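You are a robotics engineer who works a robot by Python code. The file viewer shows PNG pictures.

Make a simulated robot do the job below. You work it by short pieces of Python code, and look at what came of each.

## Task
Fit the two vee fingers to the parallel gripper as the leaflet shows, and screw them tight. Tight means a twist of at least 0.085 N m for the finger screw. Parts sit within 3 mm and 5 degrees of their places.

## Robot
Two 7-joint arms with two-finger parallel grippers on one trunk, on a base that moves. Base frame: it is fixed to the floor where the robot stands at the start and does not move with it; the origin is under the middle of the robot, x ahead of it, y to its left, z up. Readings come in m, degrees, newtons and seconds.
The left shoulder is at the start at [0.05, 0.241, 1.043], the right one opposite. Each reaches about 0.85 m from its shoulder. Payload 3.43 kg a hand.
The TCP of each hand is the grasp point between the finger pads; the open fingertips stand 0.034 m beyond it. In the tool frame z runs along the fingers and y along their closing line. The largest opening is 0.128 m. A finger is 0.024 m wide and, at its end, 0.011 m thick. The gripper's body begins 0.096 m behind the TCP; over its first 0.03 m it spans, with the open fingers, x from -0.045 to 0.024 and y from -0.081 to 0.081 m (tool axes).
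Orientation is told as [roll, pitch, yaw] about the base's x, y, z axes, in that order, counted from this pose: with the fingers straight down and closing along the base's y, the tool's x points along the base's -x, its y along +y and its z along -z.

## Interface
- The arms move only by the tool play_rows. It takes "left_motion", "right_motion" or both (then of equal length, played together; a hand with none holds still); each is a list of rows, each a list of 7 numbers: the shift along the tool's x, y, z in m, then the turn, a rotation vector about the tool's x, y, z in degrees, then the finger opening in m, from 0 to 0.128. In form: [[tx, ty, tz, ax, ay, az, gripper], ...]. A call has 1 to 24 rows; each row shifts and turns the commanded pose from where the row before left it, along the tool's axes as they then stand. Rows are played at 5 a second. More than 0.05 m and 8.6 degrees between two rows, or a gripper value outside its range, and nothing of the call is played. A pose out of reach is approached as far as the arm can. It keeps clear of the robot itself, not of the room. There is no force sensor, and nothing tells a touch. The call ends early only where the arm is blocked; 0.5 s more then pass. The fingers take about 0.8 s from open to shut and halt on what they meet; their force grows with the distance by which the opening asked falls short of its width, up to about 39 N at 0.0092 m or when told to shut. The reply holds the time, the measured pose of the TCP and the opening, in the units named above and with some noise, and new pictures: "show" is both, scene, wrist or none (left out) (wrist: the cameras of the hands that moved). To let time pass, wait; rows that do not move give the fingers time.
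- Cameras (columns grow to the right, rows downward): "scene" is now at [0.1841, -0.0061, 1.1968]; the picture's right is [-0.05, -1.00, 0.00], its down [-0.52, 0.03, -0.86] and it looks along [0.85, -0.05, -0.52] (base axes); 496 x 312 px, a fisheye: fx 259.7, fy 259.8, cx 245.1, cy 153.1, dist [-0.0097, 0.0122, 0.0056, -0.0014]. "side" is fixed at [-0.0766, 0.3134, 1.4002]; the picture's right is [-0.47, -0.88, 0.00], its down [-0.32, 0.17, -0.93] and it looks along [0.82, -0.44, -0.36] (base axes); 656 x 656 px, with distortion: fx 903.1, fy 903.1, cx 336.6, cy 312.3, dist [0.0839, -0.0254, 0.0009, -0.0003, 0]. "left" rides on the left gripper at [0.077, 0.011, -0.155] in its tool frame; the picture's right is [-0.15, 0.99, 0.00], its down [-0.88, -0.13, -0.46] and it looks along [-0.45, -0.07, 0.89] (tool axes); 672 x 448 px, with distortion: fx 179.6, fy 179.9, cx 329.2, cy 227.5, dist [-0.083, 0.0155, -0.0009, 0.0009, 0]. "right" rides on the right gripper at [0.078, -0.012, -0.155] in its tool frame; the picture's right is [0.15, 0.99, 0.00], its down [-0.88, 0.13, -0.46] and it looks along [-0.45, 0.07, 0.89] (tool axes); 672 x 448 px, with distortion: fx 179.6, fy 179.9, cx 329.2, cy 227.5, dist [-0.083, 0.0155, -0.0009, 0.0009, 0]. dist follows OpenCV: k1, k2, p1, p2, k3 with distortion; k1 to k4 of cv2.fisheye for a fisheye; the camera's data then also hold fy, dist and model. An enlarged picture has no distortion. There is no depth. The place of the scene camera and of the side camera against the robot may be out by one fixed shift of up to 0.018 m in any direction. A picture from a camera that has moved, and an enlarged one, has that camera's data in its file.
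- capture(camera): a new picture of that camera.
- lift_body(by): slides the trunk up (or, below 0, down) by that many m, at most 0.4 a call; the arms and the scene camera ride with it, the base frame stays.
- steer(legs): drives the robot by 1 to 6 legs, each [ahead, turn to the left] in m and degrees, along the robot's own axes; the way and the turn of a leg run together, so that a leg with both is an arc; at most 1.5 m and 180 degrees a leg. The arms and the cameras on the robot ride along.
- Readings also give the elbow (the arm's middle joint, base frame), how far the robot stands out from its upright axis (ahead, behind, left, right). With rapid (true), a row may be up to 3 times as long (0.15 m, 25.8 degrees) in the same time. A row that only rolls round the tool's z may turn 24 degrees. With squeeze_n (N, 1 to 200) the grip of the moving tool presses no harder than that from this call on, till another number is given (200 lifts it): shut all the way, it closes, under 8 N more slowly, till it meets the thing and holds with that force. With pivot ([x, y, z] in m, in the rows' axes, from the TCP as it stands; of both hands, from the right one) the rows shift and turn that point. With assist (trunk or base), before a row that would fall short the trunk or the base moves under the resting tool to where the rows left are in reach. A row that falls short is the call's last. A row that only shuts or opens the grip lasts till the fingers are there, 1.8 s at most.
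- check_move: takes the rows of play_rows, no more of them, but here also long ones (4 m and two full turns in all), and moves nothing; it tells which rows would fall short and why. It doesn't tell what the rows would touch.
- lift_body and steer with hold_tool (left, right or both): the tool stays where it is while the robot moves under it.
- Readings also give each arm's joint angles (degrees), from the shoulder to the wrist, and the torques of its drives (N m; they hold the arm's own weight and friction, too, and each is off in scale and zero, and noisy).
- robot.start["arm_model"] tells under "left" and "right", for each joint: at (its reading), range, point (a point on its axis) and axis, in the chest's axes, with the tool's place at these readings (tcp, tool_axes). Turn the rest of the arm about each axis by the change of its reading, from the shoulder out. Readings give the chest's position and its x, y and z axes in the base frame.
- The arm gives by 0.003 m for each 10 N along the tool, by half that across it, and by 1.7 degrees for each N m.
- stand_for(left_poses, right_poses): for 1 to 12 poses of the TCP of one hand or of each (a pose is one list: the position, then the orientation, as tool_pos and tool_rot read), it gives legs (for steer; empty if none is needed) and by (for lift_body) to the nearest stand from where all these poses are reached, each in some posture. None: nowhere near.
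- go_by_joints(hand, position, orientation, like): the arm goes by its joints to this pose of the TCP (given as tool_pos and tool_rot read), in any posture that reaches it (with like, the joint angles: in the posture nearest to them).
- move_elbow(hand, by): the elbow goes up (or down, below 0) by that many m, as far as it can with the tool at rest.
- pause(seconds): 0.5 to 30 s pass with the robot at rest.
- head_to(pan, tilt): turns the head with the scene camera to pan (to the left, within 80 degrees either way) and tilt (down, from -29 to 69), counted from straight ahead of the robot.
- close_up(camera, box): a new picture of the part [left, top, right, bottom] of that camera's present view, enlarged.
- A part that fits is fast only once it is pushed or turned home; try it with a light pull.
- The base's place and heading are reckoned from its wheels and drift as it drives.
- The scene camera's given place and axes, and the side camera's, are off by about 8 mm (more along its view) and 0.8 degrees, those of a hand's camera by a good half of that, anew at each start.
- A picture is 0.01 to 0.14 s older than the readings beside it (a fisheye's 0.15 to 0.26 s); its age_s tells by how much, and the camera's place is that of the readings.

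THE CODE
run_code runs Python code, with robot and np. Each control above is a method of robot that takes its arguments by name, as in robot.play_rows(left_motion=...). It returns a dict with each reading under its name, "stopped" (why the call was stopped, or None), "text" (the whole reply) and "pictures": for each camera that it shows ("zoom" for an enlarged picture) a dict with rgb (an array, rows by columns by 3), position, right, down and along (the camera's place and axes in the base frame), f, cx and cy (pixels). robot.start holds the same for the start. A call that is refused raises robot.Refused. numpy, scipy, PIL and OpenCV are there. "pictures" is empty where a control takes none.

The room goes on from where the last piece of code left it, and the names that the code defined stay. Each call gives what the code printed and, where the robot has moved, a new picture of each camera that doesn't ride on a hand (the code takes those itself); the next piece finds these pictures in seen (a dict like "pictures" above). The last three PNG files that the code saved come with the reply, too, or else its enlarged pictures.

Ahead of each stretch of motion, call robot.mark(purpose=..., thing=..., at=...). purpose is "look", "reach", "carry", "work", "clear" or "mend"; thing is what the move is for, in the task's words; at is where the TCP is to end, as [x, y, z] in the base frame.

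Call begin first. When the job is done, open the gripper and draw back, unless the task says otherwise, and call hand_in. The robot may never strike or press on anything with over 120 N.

Request:
begin()

```text
The code runs in /workdir/runs/start0.
time_s: 0.0
left_tool_pos: [0.4552, 0.1308, 1.163]
left_tool_rot: [0.0, 0.0, 0.1]
left_gripper_width: 0.128
left_joint angles: [136.5, 17.0, -100.8, 59.1, -52.2, 115.2, -133.5]
left_joint torques: [13.49, 1.08, 3.37, -2.99, -0.05, 0.0, 0.11]
left_elbow: [0.2629, 0.3134, 1.2596]
right_tool_pos: [0.2804, -0.1203, 1.2443]
right_tool_rot: [0.0, -0.1, 0.0]
right_gripper_width: 0.128
right_joint angles: [169.0, 19.2, -117.9, 75.2, -20.7, 115.2, -126.9]
right_joint torques: [3.81, 0.39, 2.03, -3.78, 0.01, -0.01, -0.01]
right_elbow: [0.113, -0.3254, 1.3362]
trunk travel left (down, up): [-0.214, 0.187]
robot x, y, heading: [-0.001, 0.0003, -0.1]
stands out: [0.504, 0.28, 0.382, 0.4]
chest position: [-0.0003, -0.0001, 1.0437]
chest axes: [[1.0, 0.0, 0.0], [0.0, 1.0, 0.0], [0.0, 0.0, 1.0]]
head pan, tilt: [-3.0, 31.2]
at 0 s; pictures: scene, side
```

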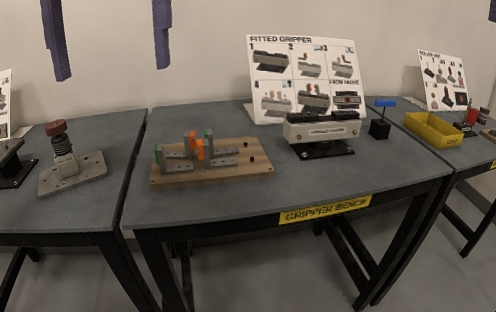

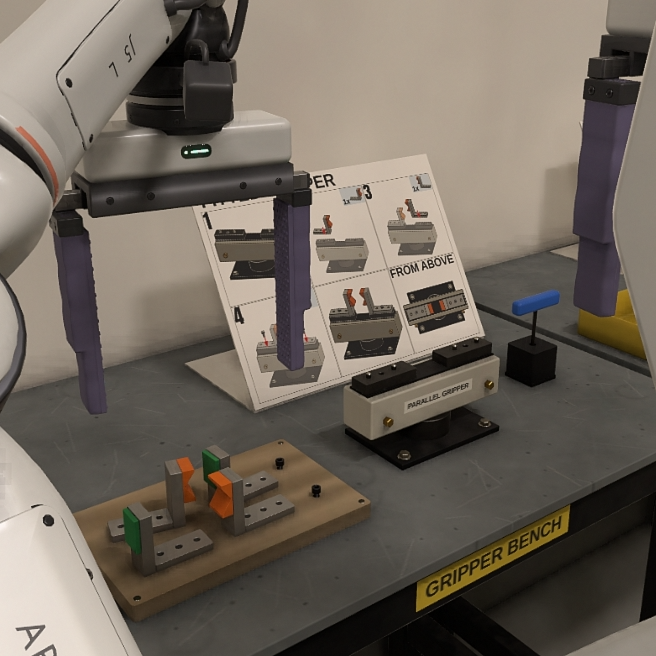

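```python
import json
from PIL import Image
print(robot.start.keys())
print(robot.start['arm_model'])
def sv(p,name):
    Image.fromarray(p['rgb']).save(name)
def info(p):
    return {k:(v if k!='rgb' else v.shape) for k,v in p.items()}
r=robot.close_up(camera='scene',box=[240,25,375,130]); z1=r['pictures']['zoom']; print(info(z1)); sv(z1,'a.png')
r=robot.close_up(camera='side',box=[190,140,500,420]); z2=r['pictures']['zoom']; print(info(z2)); sv(z2,'b.png')
r=robot.close_up(camera='side',box=[70,410,380,630]); z3=r['pictures']['zoom']; print(info(z3)); sv(z3,'c.png')
print(r['text'])
```

```text
dict_keys(['stopped', 'text', 'time_s', 'left_tool_pos', 'left_tool_rot', 'left_gripper_width', 'left_joint angles', 'left_joint torques', 'left_elbow', 'right_tool_pos', 'right_tool_rot', 'right_gripper_width', 'right_joint angles', 'right_joint torques', 'right_elbow', 'trunk travel left (down, up)', 'robot x, y, heading', 'stands out', 'chest position', 'chest axes', 'head pan, tilt', 'pictures', 'arm_model'])
{'left': {'at': [136.54, 17.05, -100.8, 59.08, -52.23, 115.16, -133.53], 'range': [[-66.0, 170.0], [-23.0, 147.0], [-147.0, 147.0], [2.0, 144.0], [-164.0, 164.0], [-115.0, 115.0], [-172.0, 172.0]], 'point': [[0.05, 0.1767, 0.0], [0.05, 0.2411, 0.0], [0.1112, 0.2684, 0.0645], [0.2605, 0.3132, 0.2167], [0.3283, 0.265, 0.2687], [0.4557, 0.1314, 0.3555], [0.4557, 0.1314, 0.3005]], 'axis': [[0.0, -1.0, 0.0], [-0.7259, 0.0, 0.6878], [-0.6576, -0.2932, -0.694], [0.6753, 0.1791, -0.7155], [-0.6245, 0.655, -0.4254], [0.7238, 0.69, -0.0002], [-0.0001, 0.0003, 1.0]], 'slides': [False, False, False, False, False, False, False], 'tcp': [0.4557, 0.1314, 0.1195], 'tool_axes': [[-1.0, -0.0017, -0.0001], [-0.0017, 1.0, -0.0003], [0.0001, -0.0003, -1.0]]}, 'right': {'at': [168.96, 19.17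, -117.89, 75.21, -20.7, 115.16, -126.93], 'range': [[-66.0, 170.0], [-23.0, 147.0], [-147.0, 147.0], [2.0, 144.0], [-164.0, 164.0], [-115.0, 115.0], [-172.0, 172.0]], 'point': [[0.05, -0.1768, 0.0], [0.05, -0.2412, 0.0], [0.0668, -0.2717, 0.0862], [0.1164, -0.3262, 0.2913], [0.1694, -0.2674, 0.3491], [0.2804, -0.1199, 0.4359], [0.2804, -0.1198, 0.3809]], 'axis': [[0.0, -1.0, 0.0], [0.9815, 0.0, -0.1915], [0.1808, -0.3284, 0.9271], [-0.838, 0.4419, 0.32], [0.5439, 0.7233, 0.4255], [-0.7993, 0.6009, 0.0001], [0.0001, 0.0003, -1.0]], 'slides': [False, False, False, False, False, False, False], 'tcp': [0.2804, -0.1198, 0.1999], 'tool_axes': [[-1.0, 0.0002, -0.0001], [0.0002, 1.0, 0.0003], [0.0001, 0.0003, -1.0]]}}
{'position': array([ 0.1841, -0.0061,  1.1968]), 'right': array([-0.0528, -0.9986,  0.    ]), 'down': array([-0.5172,  0.0273, -0.8554]), 'along': array([ 0.8543, -0.0452, -0.5179]), 'f': 793.6, 'cx': 16.7, 'cy': 519.4, 'age_s': 0.245, 'rgb': (496, 496, 3)}
{'position': array([-0.0766,  0.3134,  1.4002]), 'right': array([-0.4712, -0.882 ,  0.    ]), 'down': array([-0.3175,  0.1696, -0.933 ]), 'along': array([ 0.8229, -0.4396, -0.36  ]), 'f': 1915.7, 'cx': 310.2, 'cy': 396.1, 'age_s': 0.081, 'rgb': (656, 656, 3)}
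{'position': array([-0.0766,  0.3134,  1.4002]), 'right': array([-0.4712, -0.882 ,  0.    ]), 'down': array([-0.3175,  0.1696, -0.933 ]), 'along': array([ 0.8229, -0.4396, -0.36  ]), 'f': 1925.1, 'cx': 563.5, 'cy': -72.8, 'age_s': 0.081, 'rgb': (656, 656, 3)}
2.13 times; it has an f, cx and cy of its own
at 0 s; pictures: a.png, b.png, c.png
```

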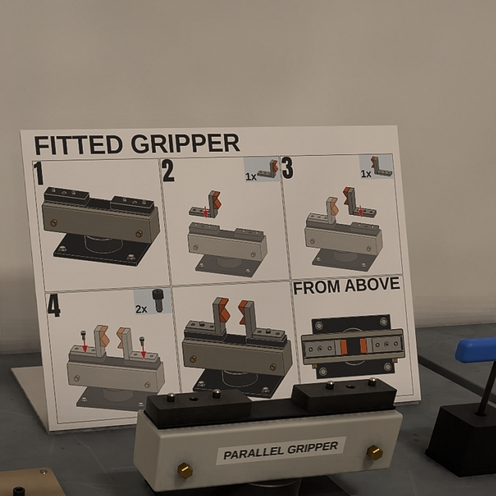

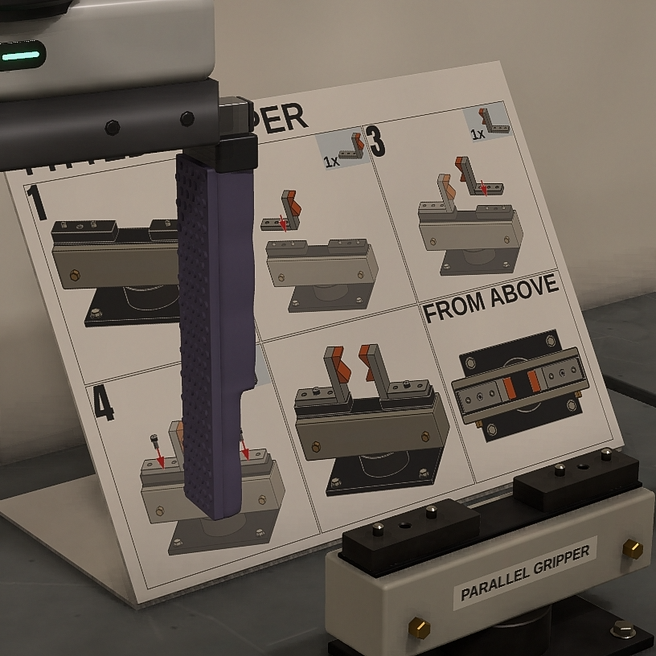

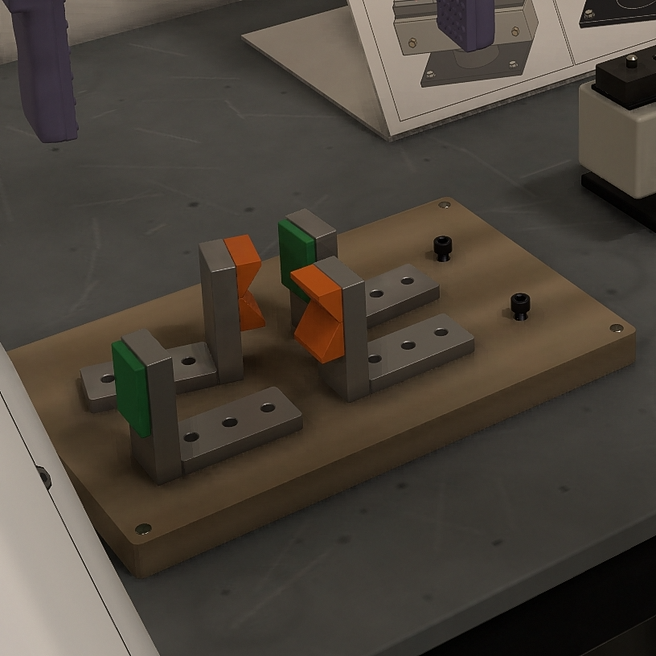

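```python
def cu(cam,box,name=None):
    r=robot.close_up(camera=cam,box=box); z=r['pictures']['zoom']
    if name: sv(z,name)
    return z
zA=cu('side',[340,320,510,470],'a.png')
zB=cu('side',[310,240,480,375],'b.png')
zC=cu('side',[480,275,590,395],'c.png')
```

```text
at 0 s; pictures: a.png, b.png, c.png
```

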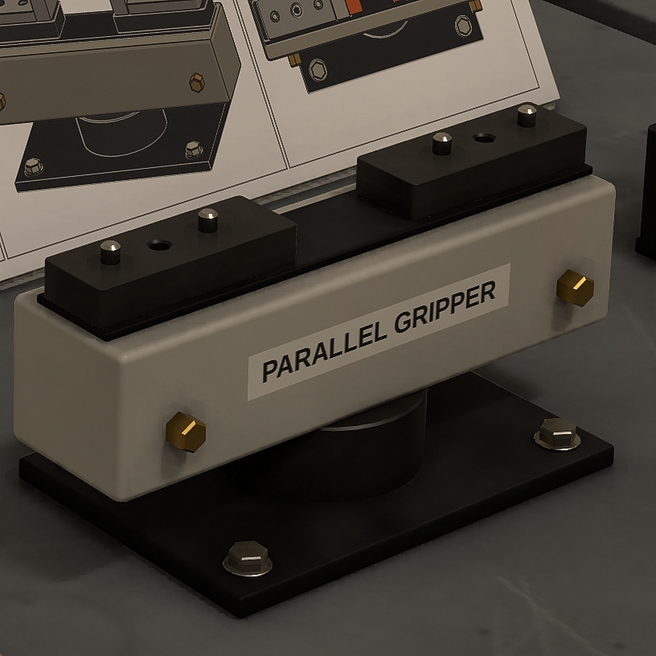

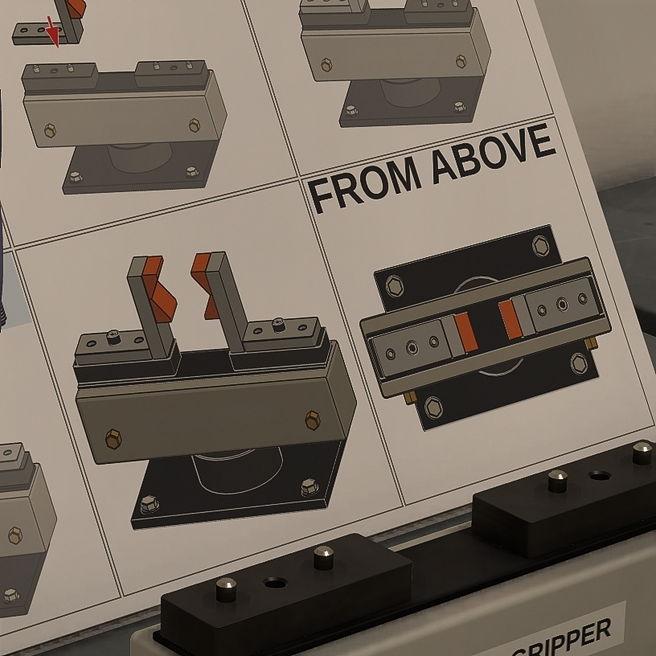

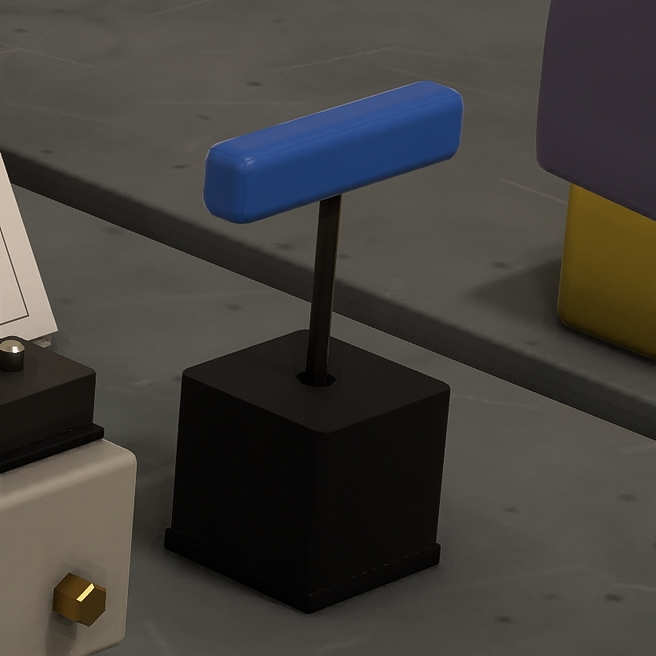

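```python
sA=cu('scene',[275,100,370,170],'a.png')
sB=cu('scene',[140,110,280,195],'b.png')
sC=cu('scene',[350,85,410,145],'c.png')
```

```text
at 0 s; pictures: a.png, b.png, c.png
```

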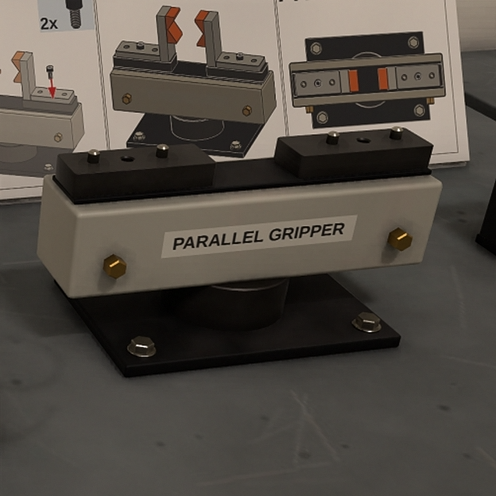

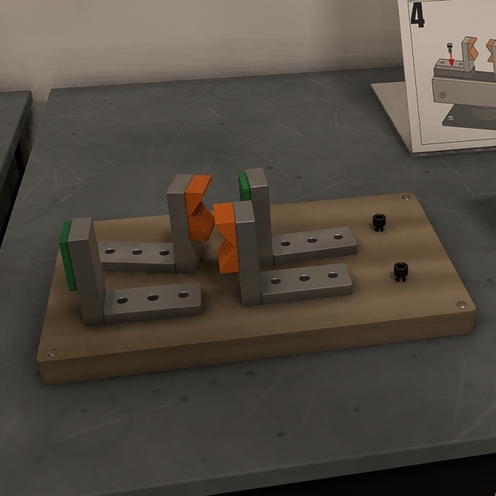

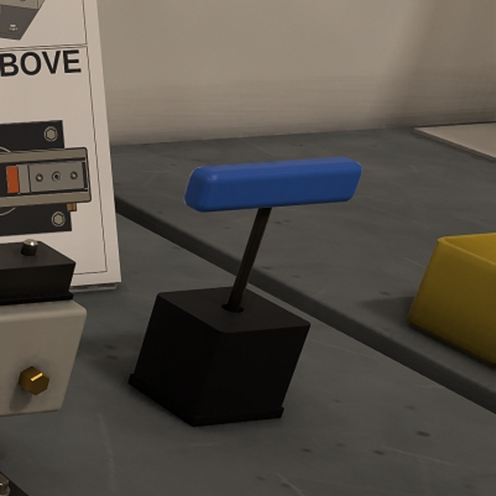

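```python
_=cu('scene',[248,75,300,127],'a.png')
_=cu('scene',[285,40,360,90],'b.png')
_=cu('side',[305,165,440,275],'c.png')
```

```text
at 0 s; pictures: a.png, b.png, c.png
```

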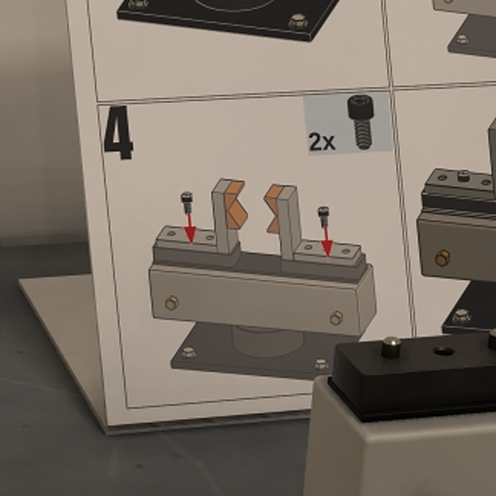

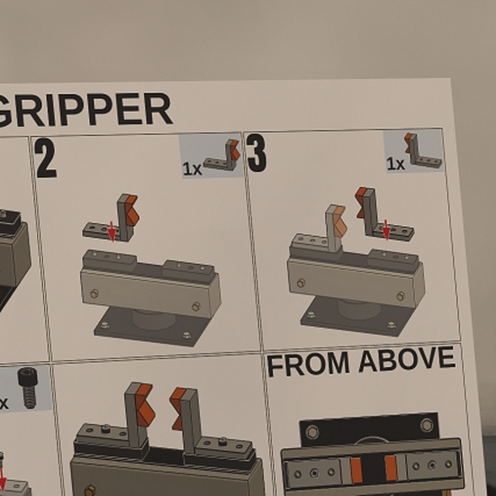

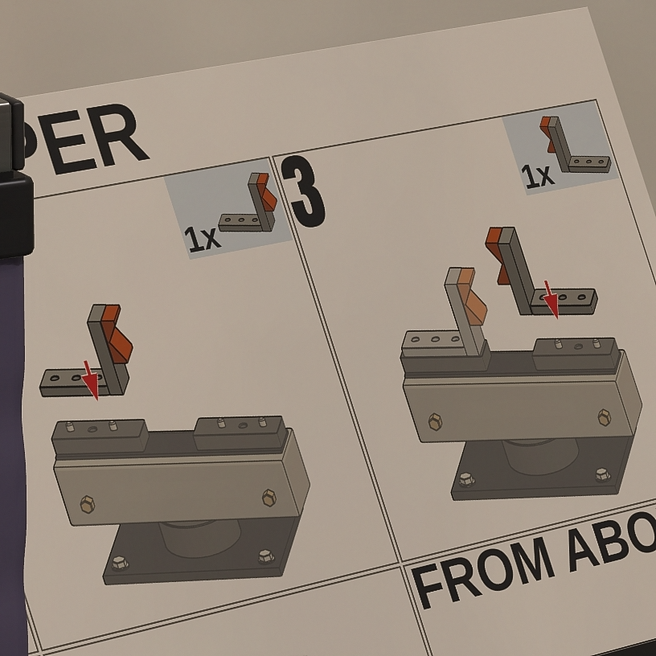

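```python
L0=robot.capture(camera='left')['pictures']['left']; print(info(L0)); sv(L0,'a.png')
R0=robot.capture(camera='right')['pictures']['right']; print(info(R0)); sv(R0,'b.png')
```

```text
{'position': array([0.3782, 0.1433, 1.3193]), 'right': array([ 0.1438,  0.9896, -0.0012]), 'down': array([ 0.8813, -0.1275,  0.4549]), 'along': array([ 0.45  , -0.0664, -0.8906]), 'f': 179.6, 'cx': 329.2, 'cy': 227.5, 'fy': 179.9, 'dist': array([-0.083 ,  0.0155, -0.0009,  0.0009,  0.    ]), 'model': 'radial', 'age_s': 0.064, 'rgb': (448, 672, 3)}
{'position': array([ 0.2026, -0.1308,  1.3992]), 'right': array([-1.457e-01,  9.894e-01, -6.000e-04]), 'down': array([0.8801, 0.1299, 0.4567]), 'along': array([ 0.4519,  0.066 , -0.8896]), 'f': 179.6, 'cx': 329.2, 'cy': 227.5, 'fy': 179.9, 'dist': array([-0.083 ,  0.0155, -0.0009,  0.0009,  0.    ]), 'model': 'radial', 'age_s': 0.082, 'rgb': (448, 672, 3)}
at 0 s; pictures: a.png, b.png
```

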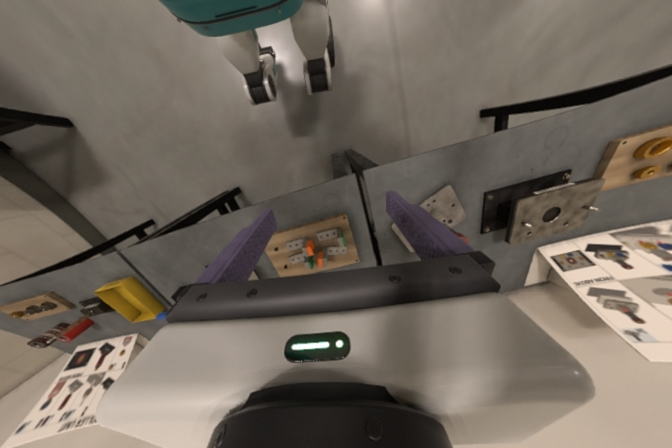

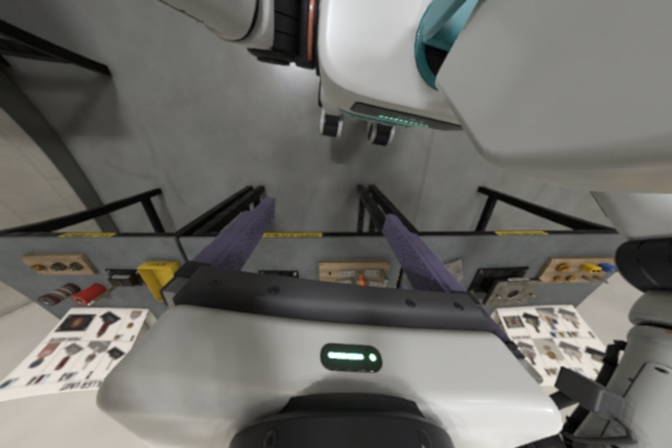

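```python
lA=cu('left',[255,195,370,285],'a.png'); print(info(lA))
rA=cu('right',[240,230,400,300],'b.png'); print(info(rA))
zD=cu('side',[135,430,335,560],'c.png'); print(info(zD))
```

```text
{'position': array([0.3782, 0.1433, 1.3193]), 'right': array([ 0.1438,  0.9896, -0.0012]), 'down': array([ 0.8813, -0.1275,  0.4549]), 'along': array([ 0.45  , -0.0664, -0.8906]), 'f': 876.5, 'cx': 420.7, 'cy': 160.8, 'age_s': 0.064, 'rgb': (448, 672, 3)}
{'position': array([ 0.2026, -0.1308,  1.3992]), 'right': array([-1.457e-01,  9.894e-01, -6.000e-04]), 'down': array([0.8801, 0.1299, 0.4567]), 'along': array([ 0.4519,  0.066 , -0.8896]), 'f': 730.8, 'cx': 376.3, 'cy': 66.1, 'age_s': 0.082, 'rgb': (448, 672, 3)}
{'position': array([-0.0766,  0.3134,  1.4002]), 'right': array([-0.4712, -0.882 ,  0.    ]), 'down': array([-0.3175,  0.1696, -0.933 ]), 'along': array([ 0.8229, -0.4396, -0.36  ]), 'f': 2979.7, 'cx': 661.1, 'cy': -270.9, 'age_s': 0.081, 'rgb': (656, 656, 3)}
at 0 s; pictures: a.png, b.png, c.png
```

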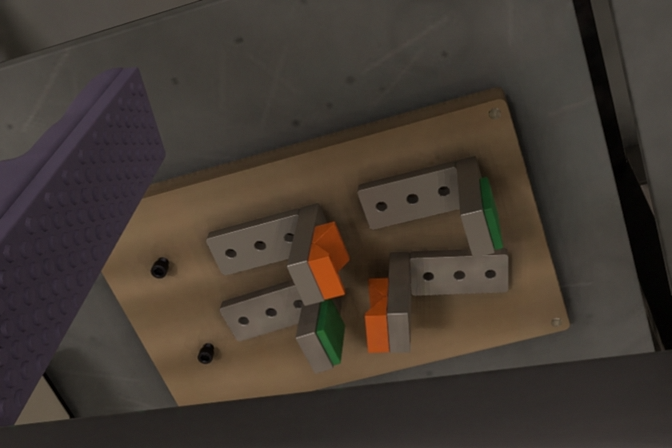

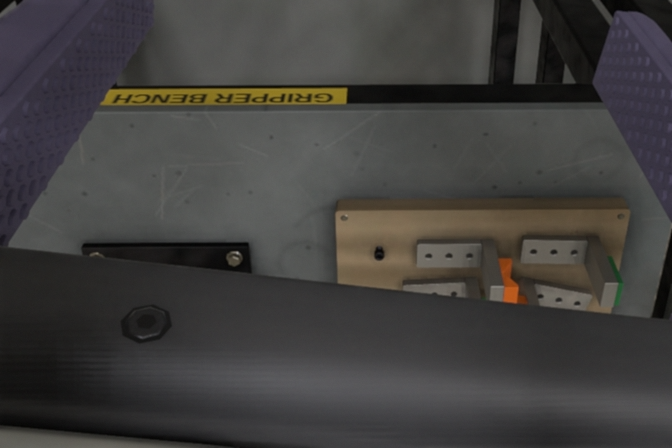

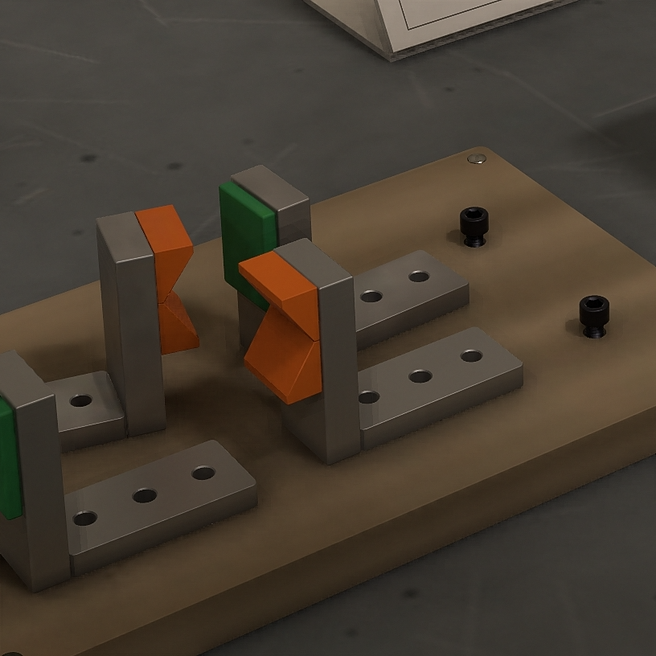

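```python
import cv2
from scipy.spatial.transform import Rotation as Rot
from scipy.optimize import least_squares
np.set_printoptions(precision=4,suppress=True,linewidth=160)
def ray(p,uv):
    x=(uv[0]-p['cx'])/p['f']; y=(uv[1]-p['cy'])/p['f']
    d=p['right']*x+p['down']*y+p['along']; return np.array(p['position']),d/np.linalg.norm(d)
def tri(lst):
    A=np.zeros((3,3));b=np.zeros(3);rs=[]
    for p,uv in lst:
        o,d=ray(p,uv);M=np.eye(3)-np.outer(d,d);A+=M;b+=M@o;rs.append((o,M))
    X=np.linalg.solve(A,b)
    return X,[round(float(np.linalg.norm(M@(X-o)))*1000,1) for o,M in rs]
pts={
'rivNL':[(z3,(143,528)),(sB,(52,353)),(lA,(493,113)),(rA,(621,216))],
'rivNR':[(z3,(616,328)),(sB,(462,304)),(rA,(344,217))],
'rivFR':[(z3,(444,204)),(sB,(406,197))],
'G1a':[(z3,(191,437)),(sB,(122,300)),(lA,(444,191)),(rA,(577,252))],
'G1b':[(z3,(229,422)),(sB,(152,297.5)),(lA,(412,199)),(rA,(555,252))],
'G1c':[(z3,(267,407)),(sB,(183,294.5)),(lA,(381,206)),(rA,(533,252))],
'O2a':[(z3,(374,358)),(sB,(275,281)),(lA,(289,237)),(rA,(472,256))],
'O2b':[(z3,(408,345)),(sB,(304,278)),(lA,(260,245)),(rA,(450,256))],
'O2c':[(z3,(441,332)),(sB,(333,275)),(lA,(231,253)),(rA,(428,256))],
'O1a':[(z3,(188,361)),(sB,(163,253)),(lA,(428,276))],
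'O1b':[(sB,(136,252)),(lA,(459,275))],
'O1c':[(z3,(107,378)),(sB,(109,251)),(lA,(490,274))],
'S1':[(z3,(520,298)),(sB,(401,266)),(lA,(158,271))],
'S2':[(z3,(443,241)),(sB,(379,217)),(lA,(204,357))],
'boltNL':[(zA,(247,551)),(sA,(141,342)),(rA,(234,259))],
'boltNR':[(zA,(559,428)),(sA,(367,318))],
'pL1':[(zA,(111,246)),(sA,(94,153))],
'hL':[(zA,(159,245)),(sA,(128,158))],
'pL2':[(zA,(208,214)),(sA,(163,148))],
'pR2':[(zA,(442,138)),(sA,(330,134))],
'hR':[(zA,(484,138)),(sA,(363,140))],
'pR1':[(zA,(527,109)),(sA,(397,130))],
'keyhole':[(zC,(316,380)),(sC,(233,308))],
'keyneck':[(zC,(331,197)),(sC,(265,208))],
}
for k,v in pts.items(): print(k,*tri(v))
```

```text
rivNL [0.582  0.1541 0.8831] [5.1, 9.2, 6.1, 9.0]
rivNR [ 0.6275 -0.091   0.8786] [2.4, 10.3, 8.7]
rivFR [ 0.7526 -0.0572  0.8947] [2.3, 2.3]
G1a [0.6207 0.1212 0.8922] [4.5, 8.9, 5.4, 8.2]
G1b [0.6239 0.1028 0.8914] [4.4, 9.2, 5.6, 9.1]
G1c [0.6268 0.0841 0.8909] [4.2, 9.5, 6.2, 9.8]
O2a [0.6375 0.0287 0.8929] [3.5, 8.6, 5.4, 8.6]
O2b [0.6414 0.0101 0.8918] [3.2, 9.2, 5.7, 9.3]
O2c [ 0.6454 -0.0087  0.8906] [2.9, 9.6, 6.1, 9.9]
O1a [0.6661 0.1078 0.9013] [4.8, 5.0, 3.1]
O1b [0.6599 0.1223 0.9108] [1.7, 1.7]
O1c [0.671  0.1435 0.9005] [5.1, 5.4, 3.7]
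S1 [ 0.635  -0.0439  0.9071] [3.7, 3.9, 0.7]
S2 [ 0.6987 -0.0336  0.9073] [3.2, 3.3, 1.0]
boltNL [ 0.6962 -0.1863  0.8738] [1.7, 10.8, 9.4]
boltNR [ 0.6501 -0.2654  0.9172] [1.4, 1.4]
pL1 [ 0.7009 -0.1421  0.9816] [0.8, 0.8]
hL [ 0.7022 -0.1588  0.9779] [1.1, 1.1]
pL2 [ 0.7027 -0.1753  0.9831] [0.3, 0.3]
pR2 [ 0.6971 -0.252   0.9921] [1.1, 1.1]
hR [ 0.7014 -0.2706  0.9869] [0.9, 0.9]
pR1 [ 0.704  -0.2876  0.9912] [1.7, 1.7]
keyhole [ 0.7236 -0.3892  0.9548] [2.5, 2.5]
keyneck [ 0.736  -0.3989  0.9928] [3.5, 3.5]
at 0 s; pictures: none, as the robot has not moved
```

```python
def proj(p,X):
    d=np.asarray(X,float)-p['position']
    z=d@p['along']
    return np.stack([p['cx']+p['f']*(d@p['right'])/z, p['cy']+p['f']*(d@p['down'])/z],-1)
Z={}
def zc(cam,c,h,name=None):
    z=cu(cam,[c[0]-h,c[1]-h,c[0]+h,c[1]+h],name); return z
Z['sideO1']=zc('side',(160,500),55,'a.png')
Z['sideO2']=zc('side',(250,492),55,'b.png')
Z['sideScr']=zc('side',(320,480),55,'c.png')
Z['sideJL']=zc('side',(395,395),55)
Z['sideJR']=zc('side',(460,370),55)
Z['sideKey']=zc('side',(535,335),55)
Z['sideBase']=zc('side',(445,430),55)
Z['sideG1']=zc('side',(160,555),55)
for k in Z: print(k,Z[k]['f']); sv(Z[k],'/tmp/'+k+'.png') if False else None
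```

```text
sideO1 5422.4
sideO2 5405.7
sideScr 5393.4
sideJL 5393.4
sideJR 5397.5
sideKey 5397.5
sideBase 5401.6
sideG1 5426.5
at 0 s; pictures: a.png, b.png, c.png
```

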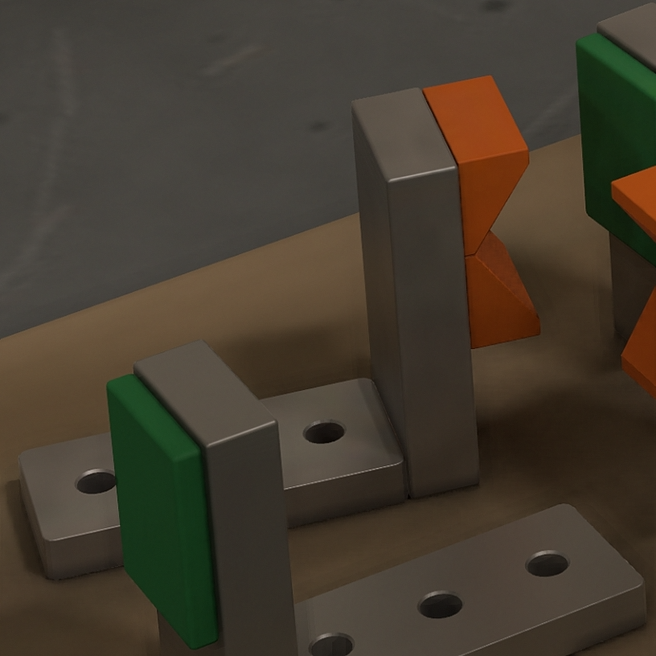

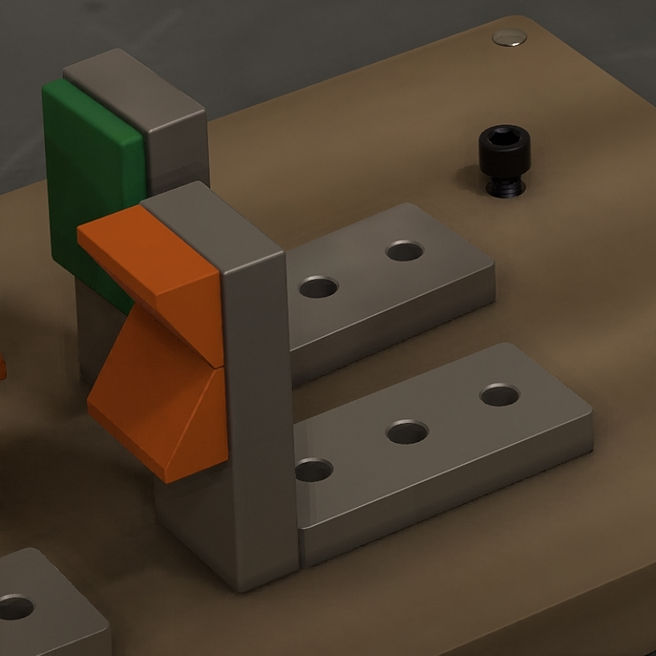

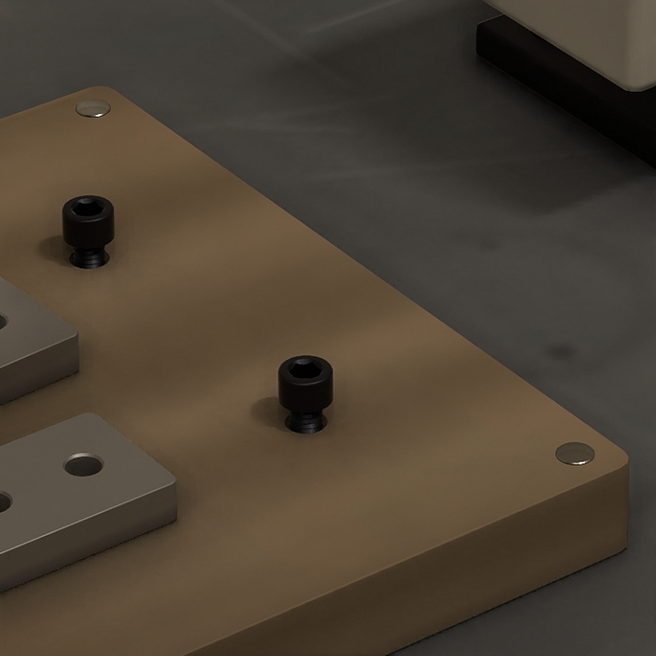

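```python
sv(Z['sideJL'],'a.png'); sv(Z['sideJR'],'b.png')
lB=cu('left',[150,0,420,260],'c.png'); print(info(lB))
```

```text
{'position': array([0.3782, 0.1433, 1.3193]), 'right': array([ 0.1438,  0.9896, -0.0012]), 'down': array([ 0.8813, -0.1275,  0.4549]), 'along': array([ 0.45  , -0.0664, -0.8906]), 'f': 278.5, 'cx': 413.3, 'cy': 392.8, 'age_s': 0.064, 'rgb': (448, 672, 3)}
at 0 s; pictures: a.png, b.png, c.png
```

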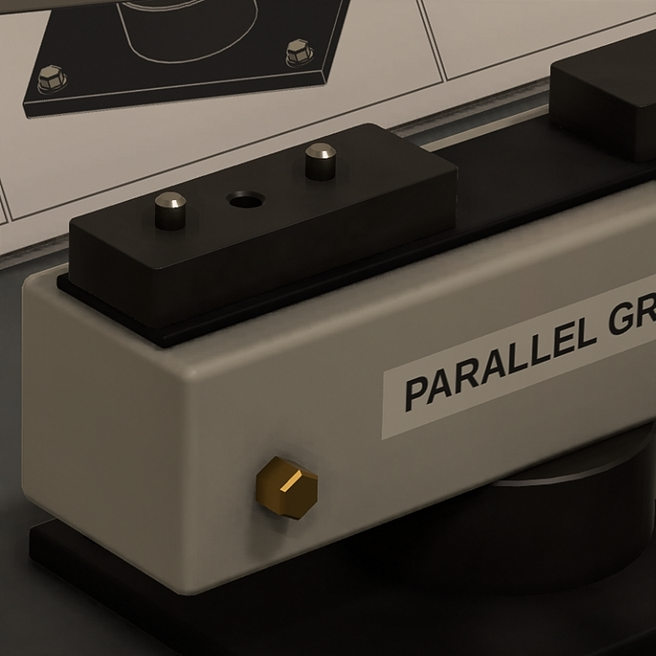

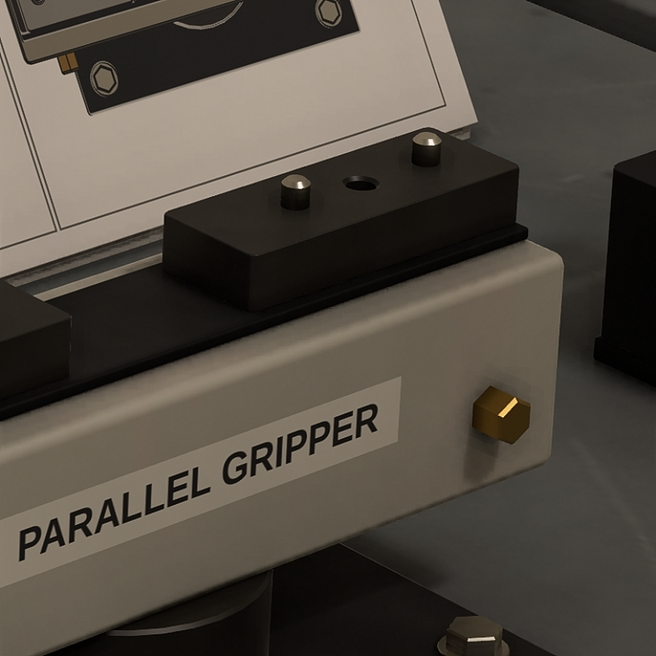

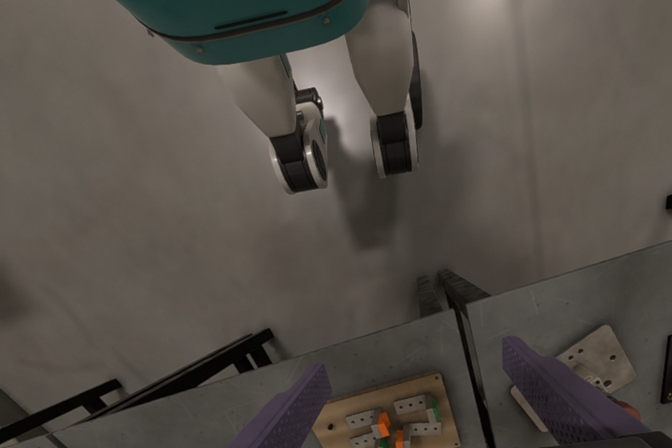

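```python
def und(p,uv):
    # raw hand-camera pixel -> pinhole pixel
    K=np.array([[p['f'],0,p['cx']],[0,p.get('fy',p['f']),p['cy']],[0,0,1]])
    a=np.array([[uv]],float)
    if p.get('model')=='radial': n=cv2.undistortPointsIter(a,K,np.array(p['dist']),None,None,(3,100,1e-9))[0,0]
    else: n=cv2.fisheye.undistortPoints(a,K,np.array(p['dist']))[0,0]
    return (n[0]*p['f']+p['cx'],n[1]*p['f']+p['cy'])
print('knees',tri([(lB,(298,165)),(R0,und(R0,(330,125)))]),tri([(lB,(397,150)),(R0,und(R0,(381,135)))]))
pts['O1a']+= [(Z['sideO1'],(323.5,432))]; pts['O1c']+=[(Z['sideO1'],(96,481.5))]
pts['O2a']+=[(Z['sideO2'],(313,470))]; pts['O2b']+=[(Z['sideO2'],(407,432))]; pts['O2c']+=[(Z['sideO2'],(500,394.5))]
pts['G2b']=[(Z['sideO2'],(318,287)),(sB,(312,240)),(lA,(271,312))]
pts['G2c']=[(Z['sideO2'],(404.5,250.5)),(sB,(338,237)),(lA,(243,320))]
pts['rivFL']=[(lA,(556,321))]
del pts['rivFL']
pts['O1t1']=[(Z['sideO1'],(388,181)),(sB,(167,193)),(lA,(409,312))]
pts['O1t2']=[(Z['sideO1'],(457,167)),(sB,(185,193.5)),(lA,(388,313))]
pts['O1t3']=[(Z['sideO1'],(353,100)),(sB,(175,174.5)),(lA,(410,351))]
pts['O2t1']=[(Z['sideO2'],(285,251)),(sB,(256,221)),(lA,(288,266))]
pts['O2t2']=[(Z['sideO2'],(222,274)),(sB,(235,223)),(lA,(308,260))]
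pts['O2t3']=[(Z['sideO2'],(201,181)),(sB,(252,201)),(lA,(304,305))]
pts['pL1']=[(Z['sideJL'],(171,198)),(sA,(94,152))]
pts['hL']=[(Z['sideJL'],(245.5,199.5)),(sA,(128,158.5))]
pts['pL2']=[(Z['sideJL'],(320,149)),(sA,(163,147))]
pts['pR2']=[(Z['sideJR'],(296,180)),(sA,(330,133))]
pts['hR']=[(Z['sideJR'],(361,183)),(sA,(363,140))]
pts['pR1']=[(Z['sideJR'],(427,137)),(sA,(397,129))]
pts['boltNR']+= [(rA,(96,258))]
def camid(p):
    for n,q in (('side',z3),('scene',sB),('left',lA),('right',rA)):
        if np.allclose(p['position'],q['position'],atol=2e-3): return n
cams=['side','scene','left','right']; names=list(pts)
def corr(p,c):
    R=np.stack([p['right'],p['down'],p['along']],1); q=dict(p)
    R2=R@Rot.from_rotvec(c[3:6]).as_matrix(); q['position']=p['position']+R@c[:3]
    q['right'],q['down'],q['along']=R2.T; return q
flat=[['rivNL','rivNR','rivFR'],['G1a','G1b','G1c','O2a','O2b','O2c','O1a','O1b','O1c','G2b','G2c'],['pL1','pL2','pR1','pR2'],['hL','hR'],['boltNL','boltNR'],['O1t1','O1t2','O1t3','O2t1','O2t2','O2t3'],['S1','S2']]
def res(v):
    C={n:v[6*i:6*i+6] for i,n in enumerate(cams)}; X={n:v[24+3*i:27+3*i] for i,n in enumerate(names)}; r=[]
    for n in names:
        for p,uv in pts[n]: r+=list((proj(corr(p,C[camid(p)]),X[n])-uv)/1.0)
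    for n in cams:
        s=(0.012,0.012) if n in('side','scene') else (0.003,0.006)
        r+=list(C[n][:3]/s[0])+list(C[n][3:]/s[1])
    for g in flat:
        zs=np.array([X[n][2] for n in g]); r+=list((zs-zs.mean())/0.0003)
    return np.array(r)
v0=np.r_[np.zeros(24),np.concatenate([tri(pts[n])[0] for n in names])]
s=least_squares(res,v0,loss='soft_l1',x_scale=0.01)
C0={n:s.x[6*i:6*i+6] for i,n in enumerate(cams)}; X0={n:s.x[24+3*i:27+3*i] for i,n in enumerate(names)}
for n in cams: print(n,C0[n][:3]*1000,np.degrees(C0[n][3:]))
for n in names: print(n,X0[n],[round(float(np.linalg.norm(proj(corr(p,C0[camid(p)]),X0[n])-uv)),1) for p,uv in pts[n]])
```

```text
knees (array([ 0.1426, -0.1318,  0.3982]), [6.7, 6.7]) (array([0.1485, 0.1305, 0.3958]), [5.7, 5.7])
side [-0.4016  3.4386  0.8013] [-0.2083  0.1832 -0.124 ]
scene [ 5.9811 17.1028 -9.5797] [ 0.147   0.4166 -0.2328]
left [-0.6902  2.7496 -0.4294] [-0.0977  0.1815  0.1502]
right [ 1.3811 -0.9202  0.4609] [ 0.1843  0.1859 -0.2138]
rivNL [0.5867 0.1551 0.8683] [1.6, 0.5, 0.9, 0.8]
rivNR [ 0.6254 -0.0945  0.8683] [0.2, 0.2, 0.0]
rivFR [ 0.7762 -0.0713  0.8683] [0.2, 0.4]
G1a [0.6274 0.1211 0.8765] [0.2, 0.7, 0.2, 1.6]
G1b [0.63   0.1024 0.8765] [0.3, 0.4, 0.9, 0.3]
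G1c [0.6325 0.0834 0.8765] [0.6, 0.3, 0.7, 1.2]
O2a [0.6452 0.0257 0.8766] [0.8, 0.5, 0.3, 2.2, 0.4]
O2b [0.6482 0.0071 0.8765] [0.2, 0.2, 0.0, 0.8, 0.2]
O2c [ 0.6513 -0.0118  0.8764] [0.2, 0.3, 0.4, 1.0, 0.2]
O1a [0.6846 0.1037 0.8765] [0.3, 0.6, 0.7, 0.2]
O1b [0.687  0.1225 0.8765] [0.4, 0.4]
O1c [0.6886 0.1412 0.8764] [0.6, 0.3, 0.8, 0.5]
S1 [ 0.6558 -0.0572  0.8793] [0.5, 0.2, 0.4]
S2 [ 0.7238 -0.0466  0.8793] [0.2, 0.0, 0.1]
boltNL [ 0.6932 -0.1902  0.8649] [0.2, 0.5, 0.5]
boltNR [ 0.712  -0.3198  0.865 ] [0.4, 0.3, 0.5]
pL1 [ 0.7336 -0.1647  0.9551] [0.2, 0.6]
hL [ 0.7368 -0.1834  0.9495] [0.3, 0.7]
pL2 [ 0.7396 -0.202   0.9551] [0.2, 1.0]
pR2 [ 0.7542 -0.2985  0.9552] [0.5, 3.4]
hR [ 0.7573 -0.3175  0.9495] [0.2, 0.5]
pR1 [ 0.7602 -0.3362  0.9551] [0.3, 1.0]
keyhole [ 0.8099 -0.4721  0.9   ] [0.2, 0.4]
keyneck [ 0.8076 -0.4698  0.9511] [0.5, 0.8]
G2b [0.6974 0.0025 0.8764] [0.1, 0.4, 0.3]
G2c [ 0.7012 -0.016   0.8765] [0.2, 0.3, 0.4]
O1t1 [0.671  0.0936 0.9293] [0.1, 0.6, 1.4]
O1t2 [0.67   0.0822 0.9293] [0.1, 0.9, 1.1]
O1t3 [0.6979 0.0907 0.9295] [0.4, 1.9, 0.4]
O2t1 [0.6314 0.0346 0.9292] [0.3, 1.0, 0.8]
O2t2 [0.6294 0.0463 0.9294] [0.1, 0.3, 0.2]
O2t3 [0.6579 0.0384 0.9293] [0.3, 0.4, 0.4]
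at 0 s; pictures: none, as the robot has not moved
```

```python
R_DOWN=np.diag([-1.,1,-1])
def Rof(rpy): return Rot.from_euler('xyz',rpy,degrees=True).as_matrix()@R_DOWN
def rpyof(R): return Rot.from_matrix(R@R_DOWN).as_euler('xyz',degrees=True)
AM=robot.start['arm_model']
def fk(hand,q):
    m=AM[hand]; R=np.eye(3); t=np.zeros(3); P=[]
    for i in range(7):
        a=np.array(m['axis'][i]);p=np.array(m['point'][i]); P.append(R@p+t)
        Ri=Rot.from_rotvec(a/np.linalg.norm(a)*np.radians(q[i]-m['at'][i])).as_matrix()
        t=t+R@(p-Ri@p); R=R@Ri
    return R@np.array(m['tcp'])+t, R@np.array(m['tool_axes']).T, P
def ik(hand,p,R,q0,w=0.002):
    rg=np.array(AM[hand]['range'])
    def f(q):
        pp,RR,_=fk(hand,q); return np.r_[(pp-p)*1000,Rot.from_matrix(RR@R.T).as_rotvec()*300,w*(q-q0)]
    s=least_squares(f,np.clip(q0,rg[:,0]+1,rg[:,1]-1),bounds=(rg[:,0],rg[:,1]))
    return s.x,np.linalg.norm(s.fun[:6])
def onplane(p,uv,z):
    o,d=ray(p,uv); return o+d*(z-o[2])/d[2]
lBc=corr(lB,C0['left'])
th=np.radians(8.8); Ub=np.array([np.cos(th),np.sin(th),0]); Vb=np.array([-np.sin(th),np.cos(th),0])
for uv in[(225,378),(672,245),(450,309)]:
    X=onplane(lBc,uv,0.853); print('edge',X,X@Ub,X@Vb)
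for a,b in[((499,61),(398,125)),((137,606),(49,432)),((623,447),(420,402))]:
    X,e=tri([(corr(z2,C0['side']),a),(corr(z1,C0['scene']),b)]); print('leaflet',X,X@Ub,X@Vb,e)
for a,b in[((225,150),(200,168)),((440,86),(352,160))]:
    X,e=tri([(corr(zC,C0['side']),a),(corr(sC,C0['scene']),b)]); print('handle',X,X@Ub,X@Vb,e)
for n in X0: print(n,round(X0[n]@Ub,4),round(X0[n]@Vb,4),end=' | ')
print()
su,sv_,=0.26,-0.29
for rise in (0.10,0.16):
  for hand,lst in (('left',[('O1',.689,-.019,.94,90),('O1',.689,-.019,.94,270),('JL',.70,-.33,1.06,90),('O2',.643,-.057,.94,90),('JR',.70,-.394,1.06,90),('S1',.639,-.157,.906,90),('hR',.70,-.43,1.0,90)]),('right',[('key',.728,-.59,.985,-180),('hR',.70,-.43,1.13,-180),('hL',.70,-.294,1.13,-180),('hL',.70,-.294,1.08,-180),('S2',.708,-.157,.906,-90),('O2',.643,-.057,.94,-90)])):
    for n,u,v,z,yaw in lst:
        q,e=ik(hand,np.array([u-su,v-sv_,z-1.0437-rise]),Rof([0,0,yaw]),np.array([80,30,-60,60,-40,90,0.]))
        print(rise,hand,n,yaw,q.round(0),round(e,2))
```

```text
edge [ 0.5374 -0.2284  0.853 ] 0.49608746487221883 -0.30789082368279436
edge [0.4297 0.5254 0.853 ] 0.5050559112850314 0.4534466631106957
edge [0.4743 0.1906 0.853 ] 0.4978741132162782 0.11580513422792091
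leaflet [ 1.105  -0.4814  1.112 ] 1.0183377798249458 -0.6448069751144363 [0.4, 0.4]
leaflet [ 0.8899 -0.0873  0.8526] 0.8660933276757097 -0.22241260250718528 [0.2, 0.2]
leaflet [ 0.9615 -0.5074  0.8483] 0.8725625667232703 -0.6485581583779788 [0.5, 0.5]
handle [ 0.7988 -0.4271  0.9739] 0.7240706204881903 -0.5442397293180584 [0.1, 0.1]
handle [ 0.817  -0.5107  0.9706] 0.7292531933227384 -0.6296894238426846 [0.2, 0.2]
rivNL 0.6035 0.0635 | rivNR 0.6036 -0.189 | rivFR 0.7562 -0.1892 | G1a 0.6386 0.0237 | G1b 0.6383 0.0048 | G1c 0.6379 -0.0143 | O2a 0.6415 -0.0733 | O2b 0.6416 -0.0922 | O2c 0.6418 -0.1113 | O1a 0.6925 -0.0022 | O1b 0.6976 0.016 | O1c 0.7021 0.0342 | S1 0.6393 -0.1568 | S2 0.7082 -0.1568 | boltNL 0.656 -0.294 | boltNR 0.6547 -0.425 | pL1 0.6998 -0.275 | hL 0.7 -0.294 | pL2 0.7 -0.3127 | pR2 0.6996 -0.4104 | hR 0.6998 -0.4297 | pR1 0.6998 -0.4486 | keyhole 0.7281 -0.5905 | keyneck 0.7262 -0.5878 | G2b 0.6896 -0.1043 | G2c 0.6905 -0.1231 | O1t1 0.6774 -0.0102 | O1t2 0.6747 -0.0212 | O1t3 0.7036 -0.0172 | O2t1 0.6292 -0.0624 | O2t2 0.629 -0.0505 | O2t3 0.656 -0.0627 | 
0.1 left O1 90 [ 83.  58. -75. 110. -91. 100. -38.] 0.0
0.1 left O1 270 [ 82.  57. -74. 110. -91. 100. 142.] 0.0
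0.1 left JL 90 [106.   3. -82.  76. -76. 102. -14.] 0.0
0.1 left O2 90 [ 81.  57. -73. 121. -89. 100. -26.] 0.0
0.1 left JR 90 [108.  -9. -85.  62. -75. 100. -17.] 0.0
0.1 left S1 90 [ 83.  39. -82. 119. -93.  95. -11.] 0.0
0.1 left hR 90 [103. -15. -89.  58. -78.  94. -16.] 0.0
0.1 right key -180 [ 89.  55. -75.  98. -88. 104.  43.] 0.0
0.1 right hR -180 [113.  31. -80.  90. -69. 111.  65.] 0.0
0.1 right hL -180 [117.   9. -86.  75. -66. 104.  70.] 0.0
0.1 right hL -180 [112.  11. -87.  82. -70. 100.  73.] 0.0
0.1 right S2 -90 [ 93. -13. -95.  61. -84.  86. -16.] 0.0
0.1 right O2 -90 [ 95. -23. -90.  61. -85.  87.  -6.] 30.44
0.16 left O1 90 [ 77.  58. -80. 110. -96.  92. -38.] 0.0
0.16 left O1 270 [ 72.  57. -74. 110. -98.  95. 141.] 0.0
0.16 left JL 90 [100.   5. -86.  81. -81.  96. -13.] 0.0
0.16 left O2 90 [ 76.  57. -79. 121. -97.  93. -27.] 0.0
0.16 left JR 90 [102.  -8. -88.  68. -79.  95. -14.] 0.0
0.16 left S1 90 [  78.   39.  -88.  117. -101.   89.  -12.] 0.0
0.16 left hR 90 [ 97. -14. -93.  61. -82.  89. -15.] 0.0
0.16 right key -180 [ 82.  56. -77. 100. -93.  97.  43.] 0.0
0.16 right hR -180 [105.  34. -80.  97. -75. 106.  67.] 0.0
0.16 right hL -180 [111.  11. -87.  83. -71.  99.  74.] 0.0
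0.16 right hL -180 [105.  12. -88.  87. -76.  96.  76.] 0.0
0.16 right S2 -90 [ 87. -14. -99.  59. -88.  81. -16.] 0.0
0.16 right O2 -90 [ 85. -23. -90.  61. -95.  86.  -6.] 30.39
at 0 s; pictures: none, as the robot has not moved
```

```python
import time
def drive(legs,s=(-0.001,0.0003,-0.1)):
    x,y,h=s;h=np.radians(h)
    for a,t in legs:
        t=np.radians(t); c=a*np.sinc(t/2/np.pi); x+=c*np.cos(h+t/2);y+=c*np.sin(h+t/2);h+=t
    return np.array([x,y,np.degrees(h)])
tgt=0.25*Ub-0.29*Vb
mk=lambda v:[[0.05,-v[0]],[v[1],0],[0.05,v[0]+8.9]]
s=least_squares(lambda v:drive(mk(v))[:2]-tgt[:2],[45,0.3]); legs=[[round(float(a),3),round(float(b),1)] for a,b in mk(s.x)]
print(legs,drive(legs))
robot.mark(purpose='reach',thing='vee finger',at=[0.684,0.087,0.94])
r=robot.lift_body(by=0.12); print(r['text'])
r=robot.steer(legs=legs); print(r['text'])
```

```text
[[0.05, -46.5], [0.294, 0.0], [0.05, 55.4]] [ 0.2911 -0.2482  8.8   ]
time_s: 2.0
left_tool_pos: [0.456, 0.131, 1.2813]
left_tool_rot: [0.0, 0.0, 0.1]
left_gripper_width: 0.128
left_joint angles: [136.6, 17.1, -100.9, 59.3, -52.1, 115.0, -133.5]
left_joint torques: [14.06, 0.47, 3.98, -3.09, 0.03, 0.11, 0.05]
left_elbow: [0.2599, 0.3122, 1.3792]
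right_tool_pos: [0.2812, -0.1195, 1.3633]
right_tool_rot: [0.0, -0.1, 0.0]
right_gripper_width: 0.128
right_joint angles: [169.0, 19.3, -117.9, 75.4, -20.7, 115.0, -126.9]
right_joint torques: [3.81, -0.11, 2.19, -3.92, 0.03, 0.11, -0.04]
right_elbow: [0.1193, -0.3266, 1.4541]
trunk travel left (down, up): [-0.334, 0.067]
robot x, y, heading: [-0.001, 0.0003, -0.1]
stands out: [0.504, 0.28, 0.382, 0.4]
chest position: [-0.0004, 0.0007, 1.1633]
chest axes: [[1.0, 0.0, -0.0002], [0.0, 1.0, 0.0], [0.0002, 0.0, 1.0]]
head pan, tilt: [-3.0, 31.2]
time_s: 8.9
left_tool_pos: [0.7241, -0.0443, 1.2826]
left_tool_rot: [0.0, 0.0, 9.2]
left_gripper_width: 0.128
left_joint angles: [136.5, 17.0, -100.8, 59.0, -52.2, 115.2, -133.5]
left_joint torques: [13.32, 0.67, 3.64, -2.95, 0.01, -0.04, 0.08]
left_elbow: [0.504, 0.1053, 1.3811]
right_tool_pos: [0.5921, -0.3195, 1.3623]
right_tool_rot: [0.0, 0.1, 9.0]
right_gripper_width: 0.128
right_joint angles: [168.9, 19.3, -117.7, 75.2, -20.8, 115.2, -126.8]
right_joint torques: [4.0, 0.3, 2.04, -3.7, 0.03, -0.01, -0.01]
right_elbow: [0.463, -0.5507, 1.4534]
trunk travel left (down, up): [-0.334, 0.067]
robot x, y, heading: [0.2959, -0.2482, 9.2]
stands out: [0.504, 0.28, 0.382, 0.4]
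chest position: [0.2945, -0.2457, 1.1622]
chest axes: [[0.9873, 0.1588, 0.0], [-0.1588, 0.9873, -0.0002], [0.0, 0.0002, 1.0]]
head pan, tilt: [-3.0, 31.2]
at 9 s; pictures: scene, side
```

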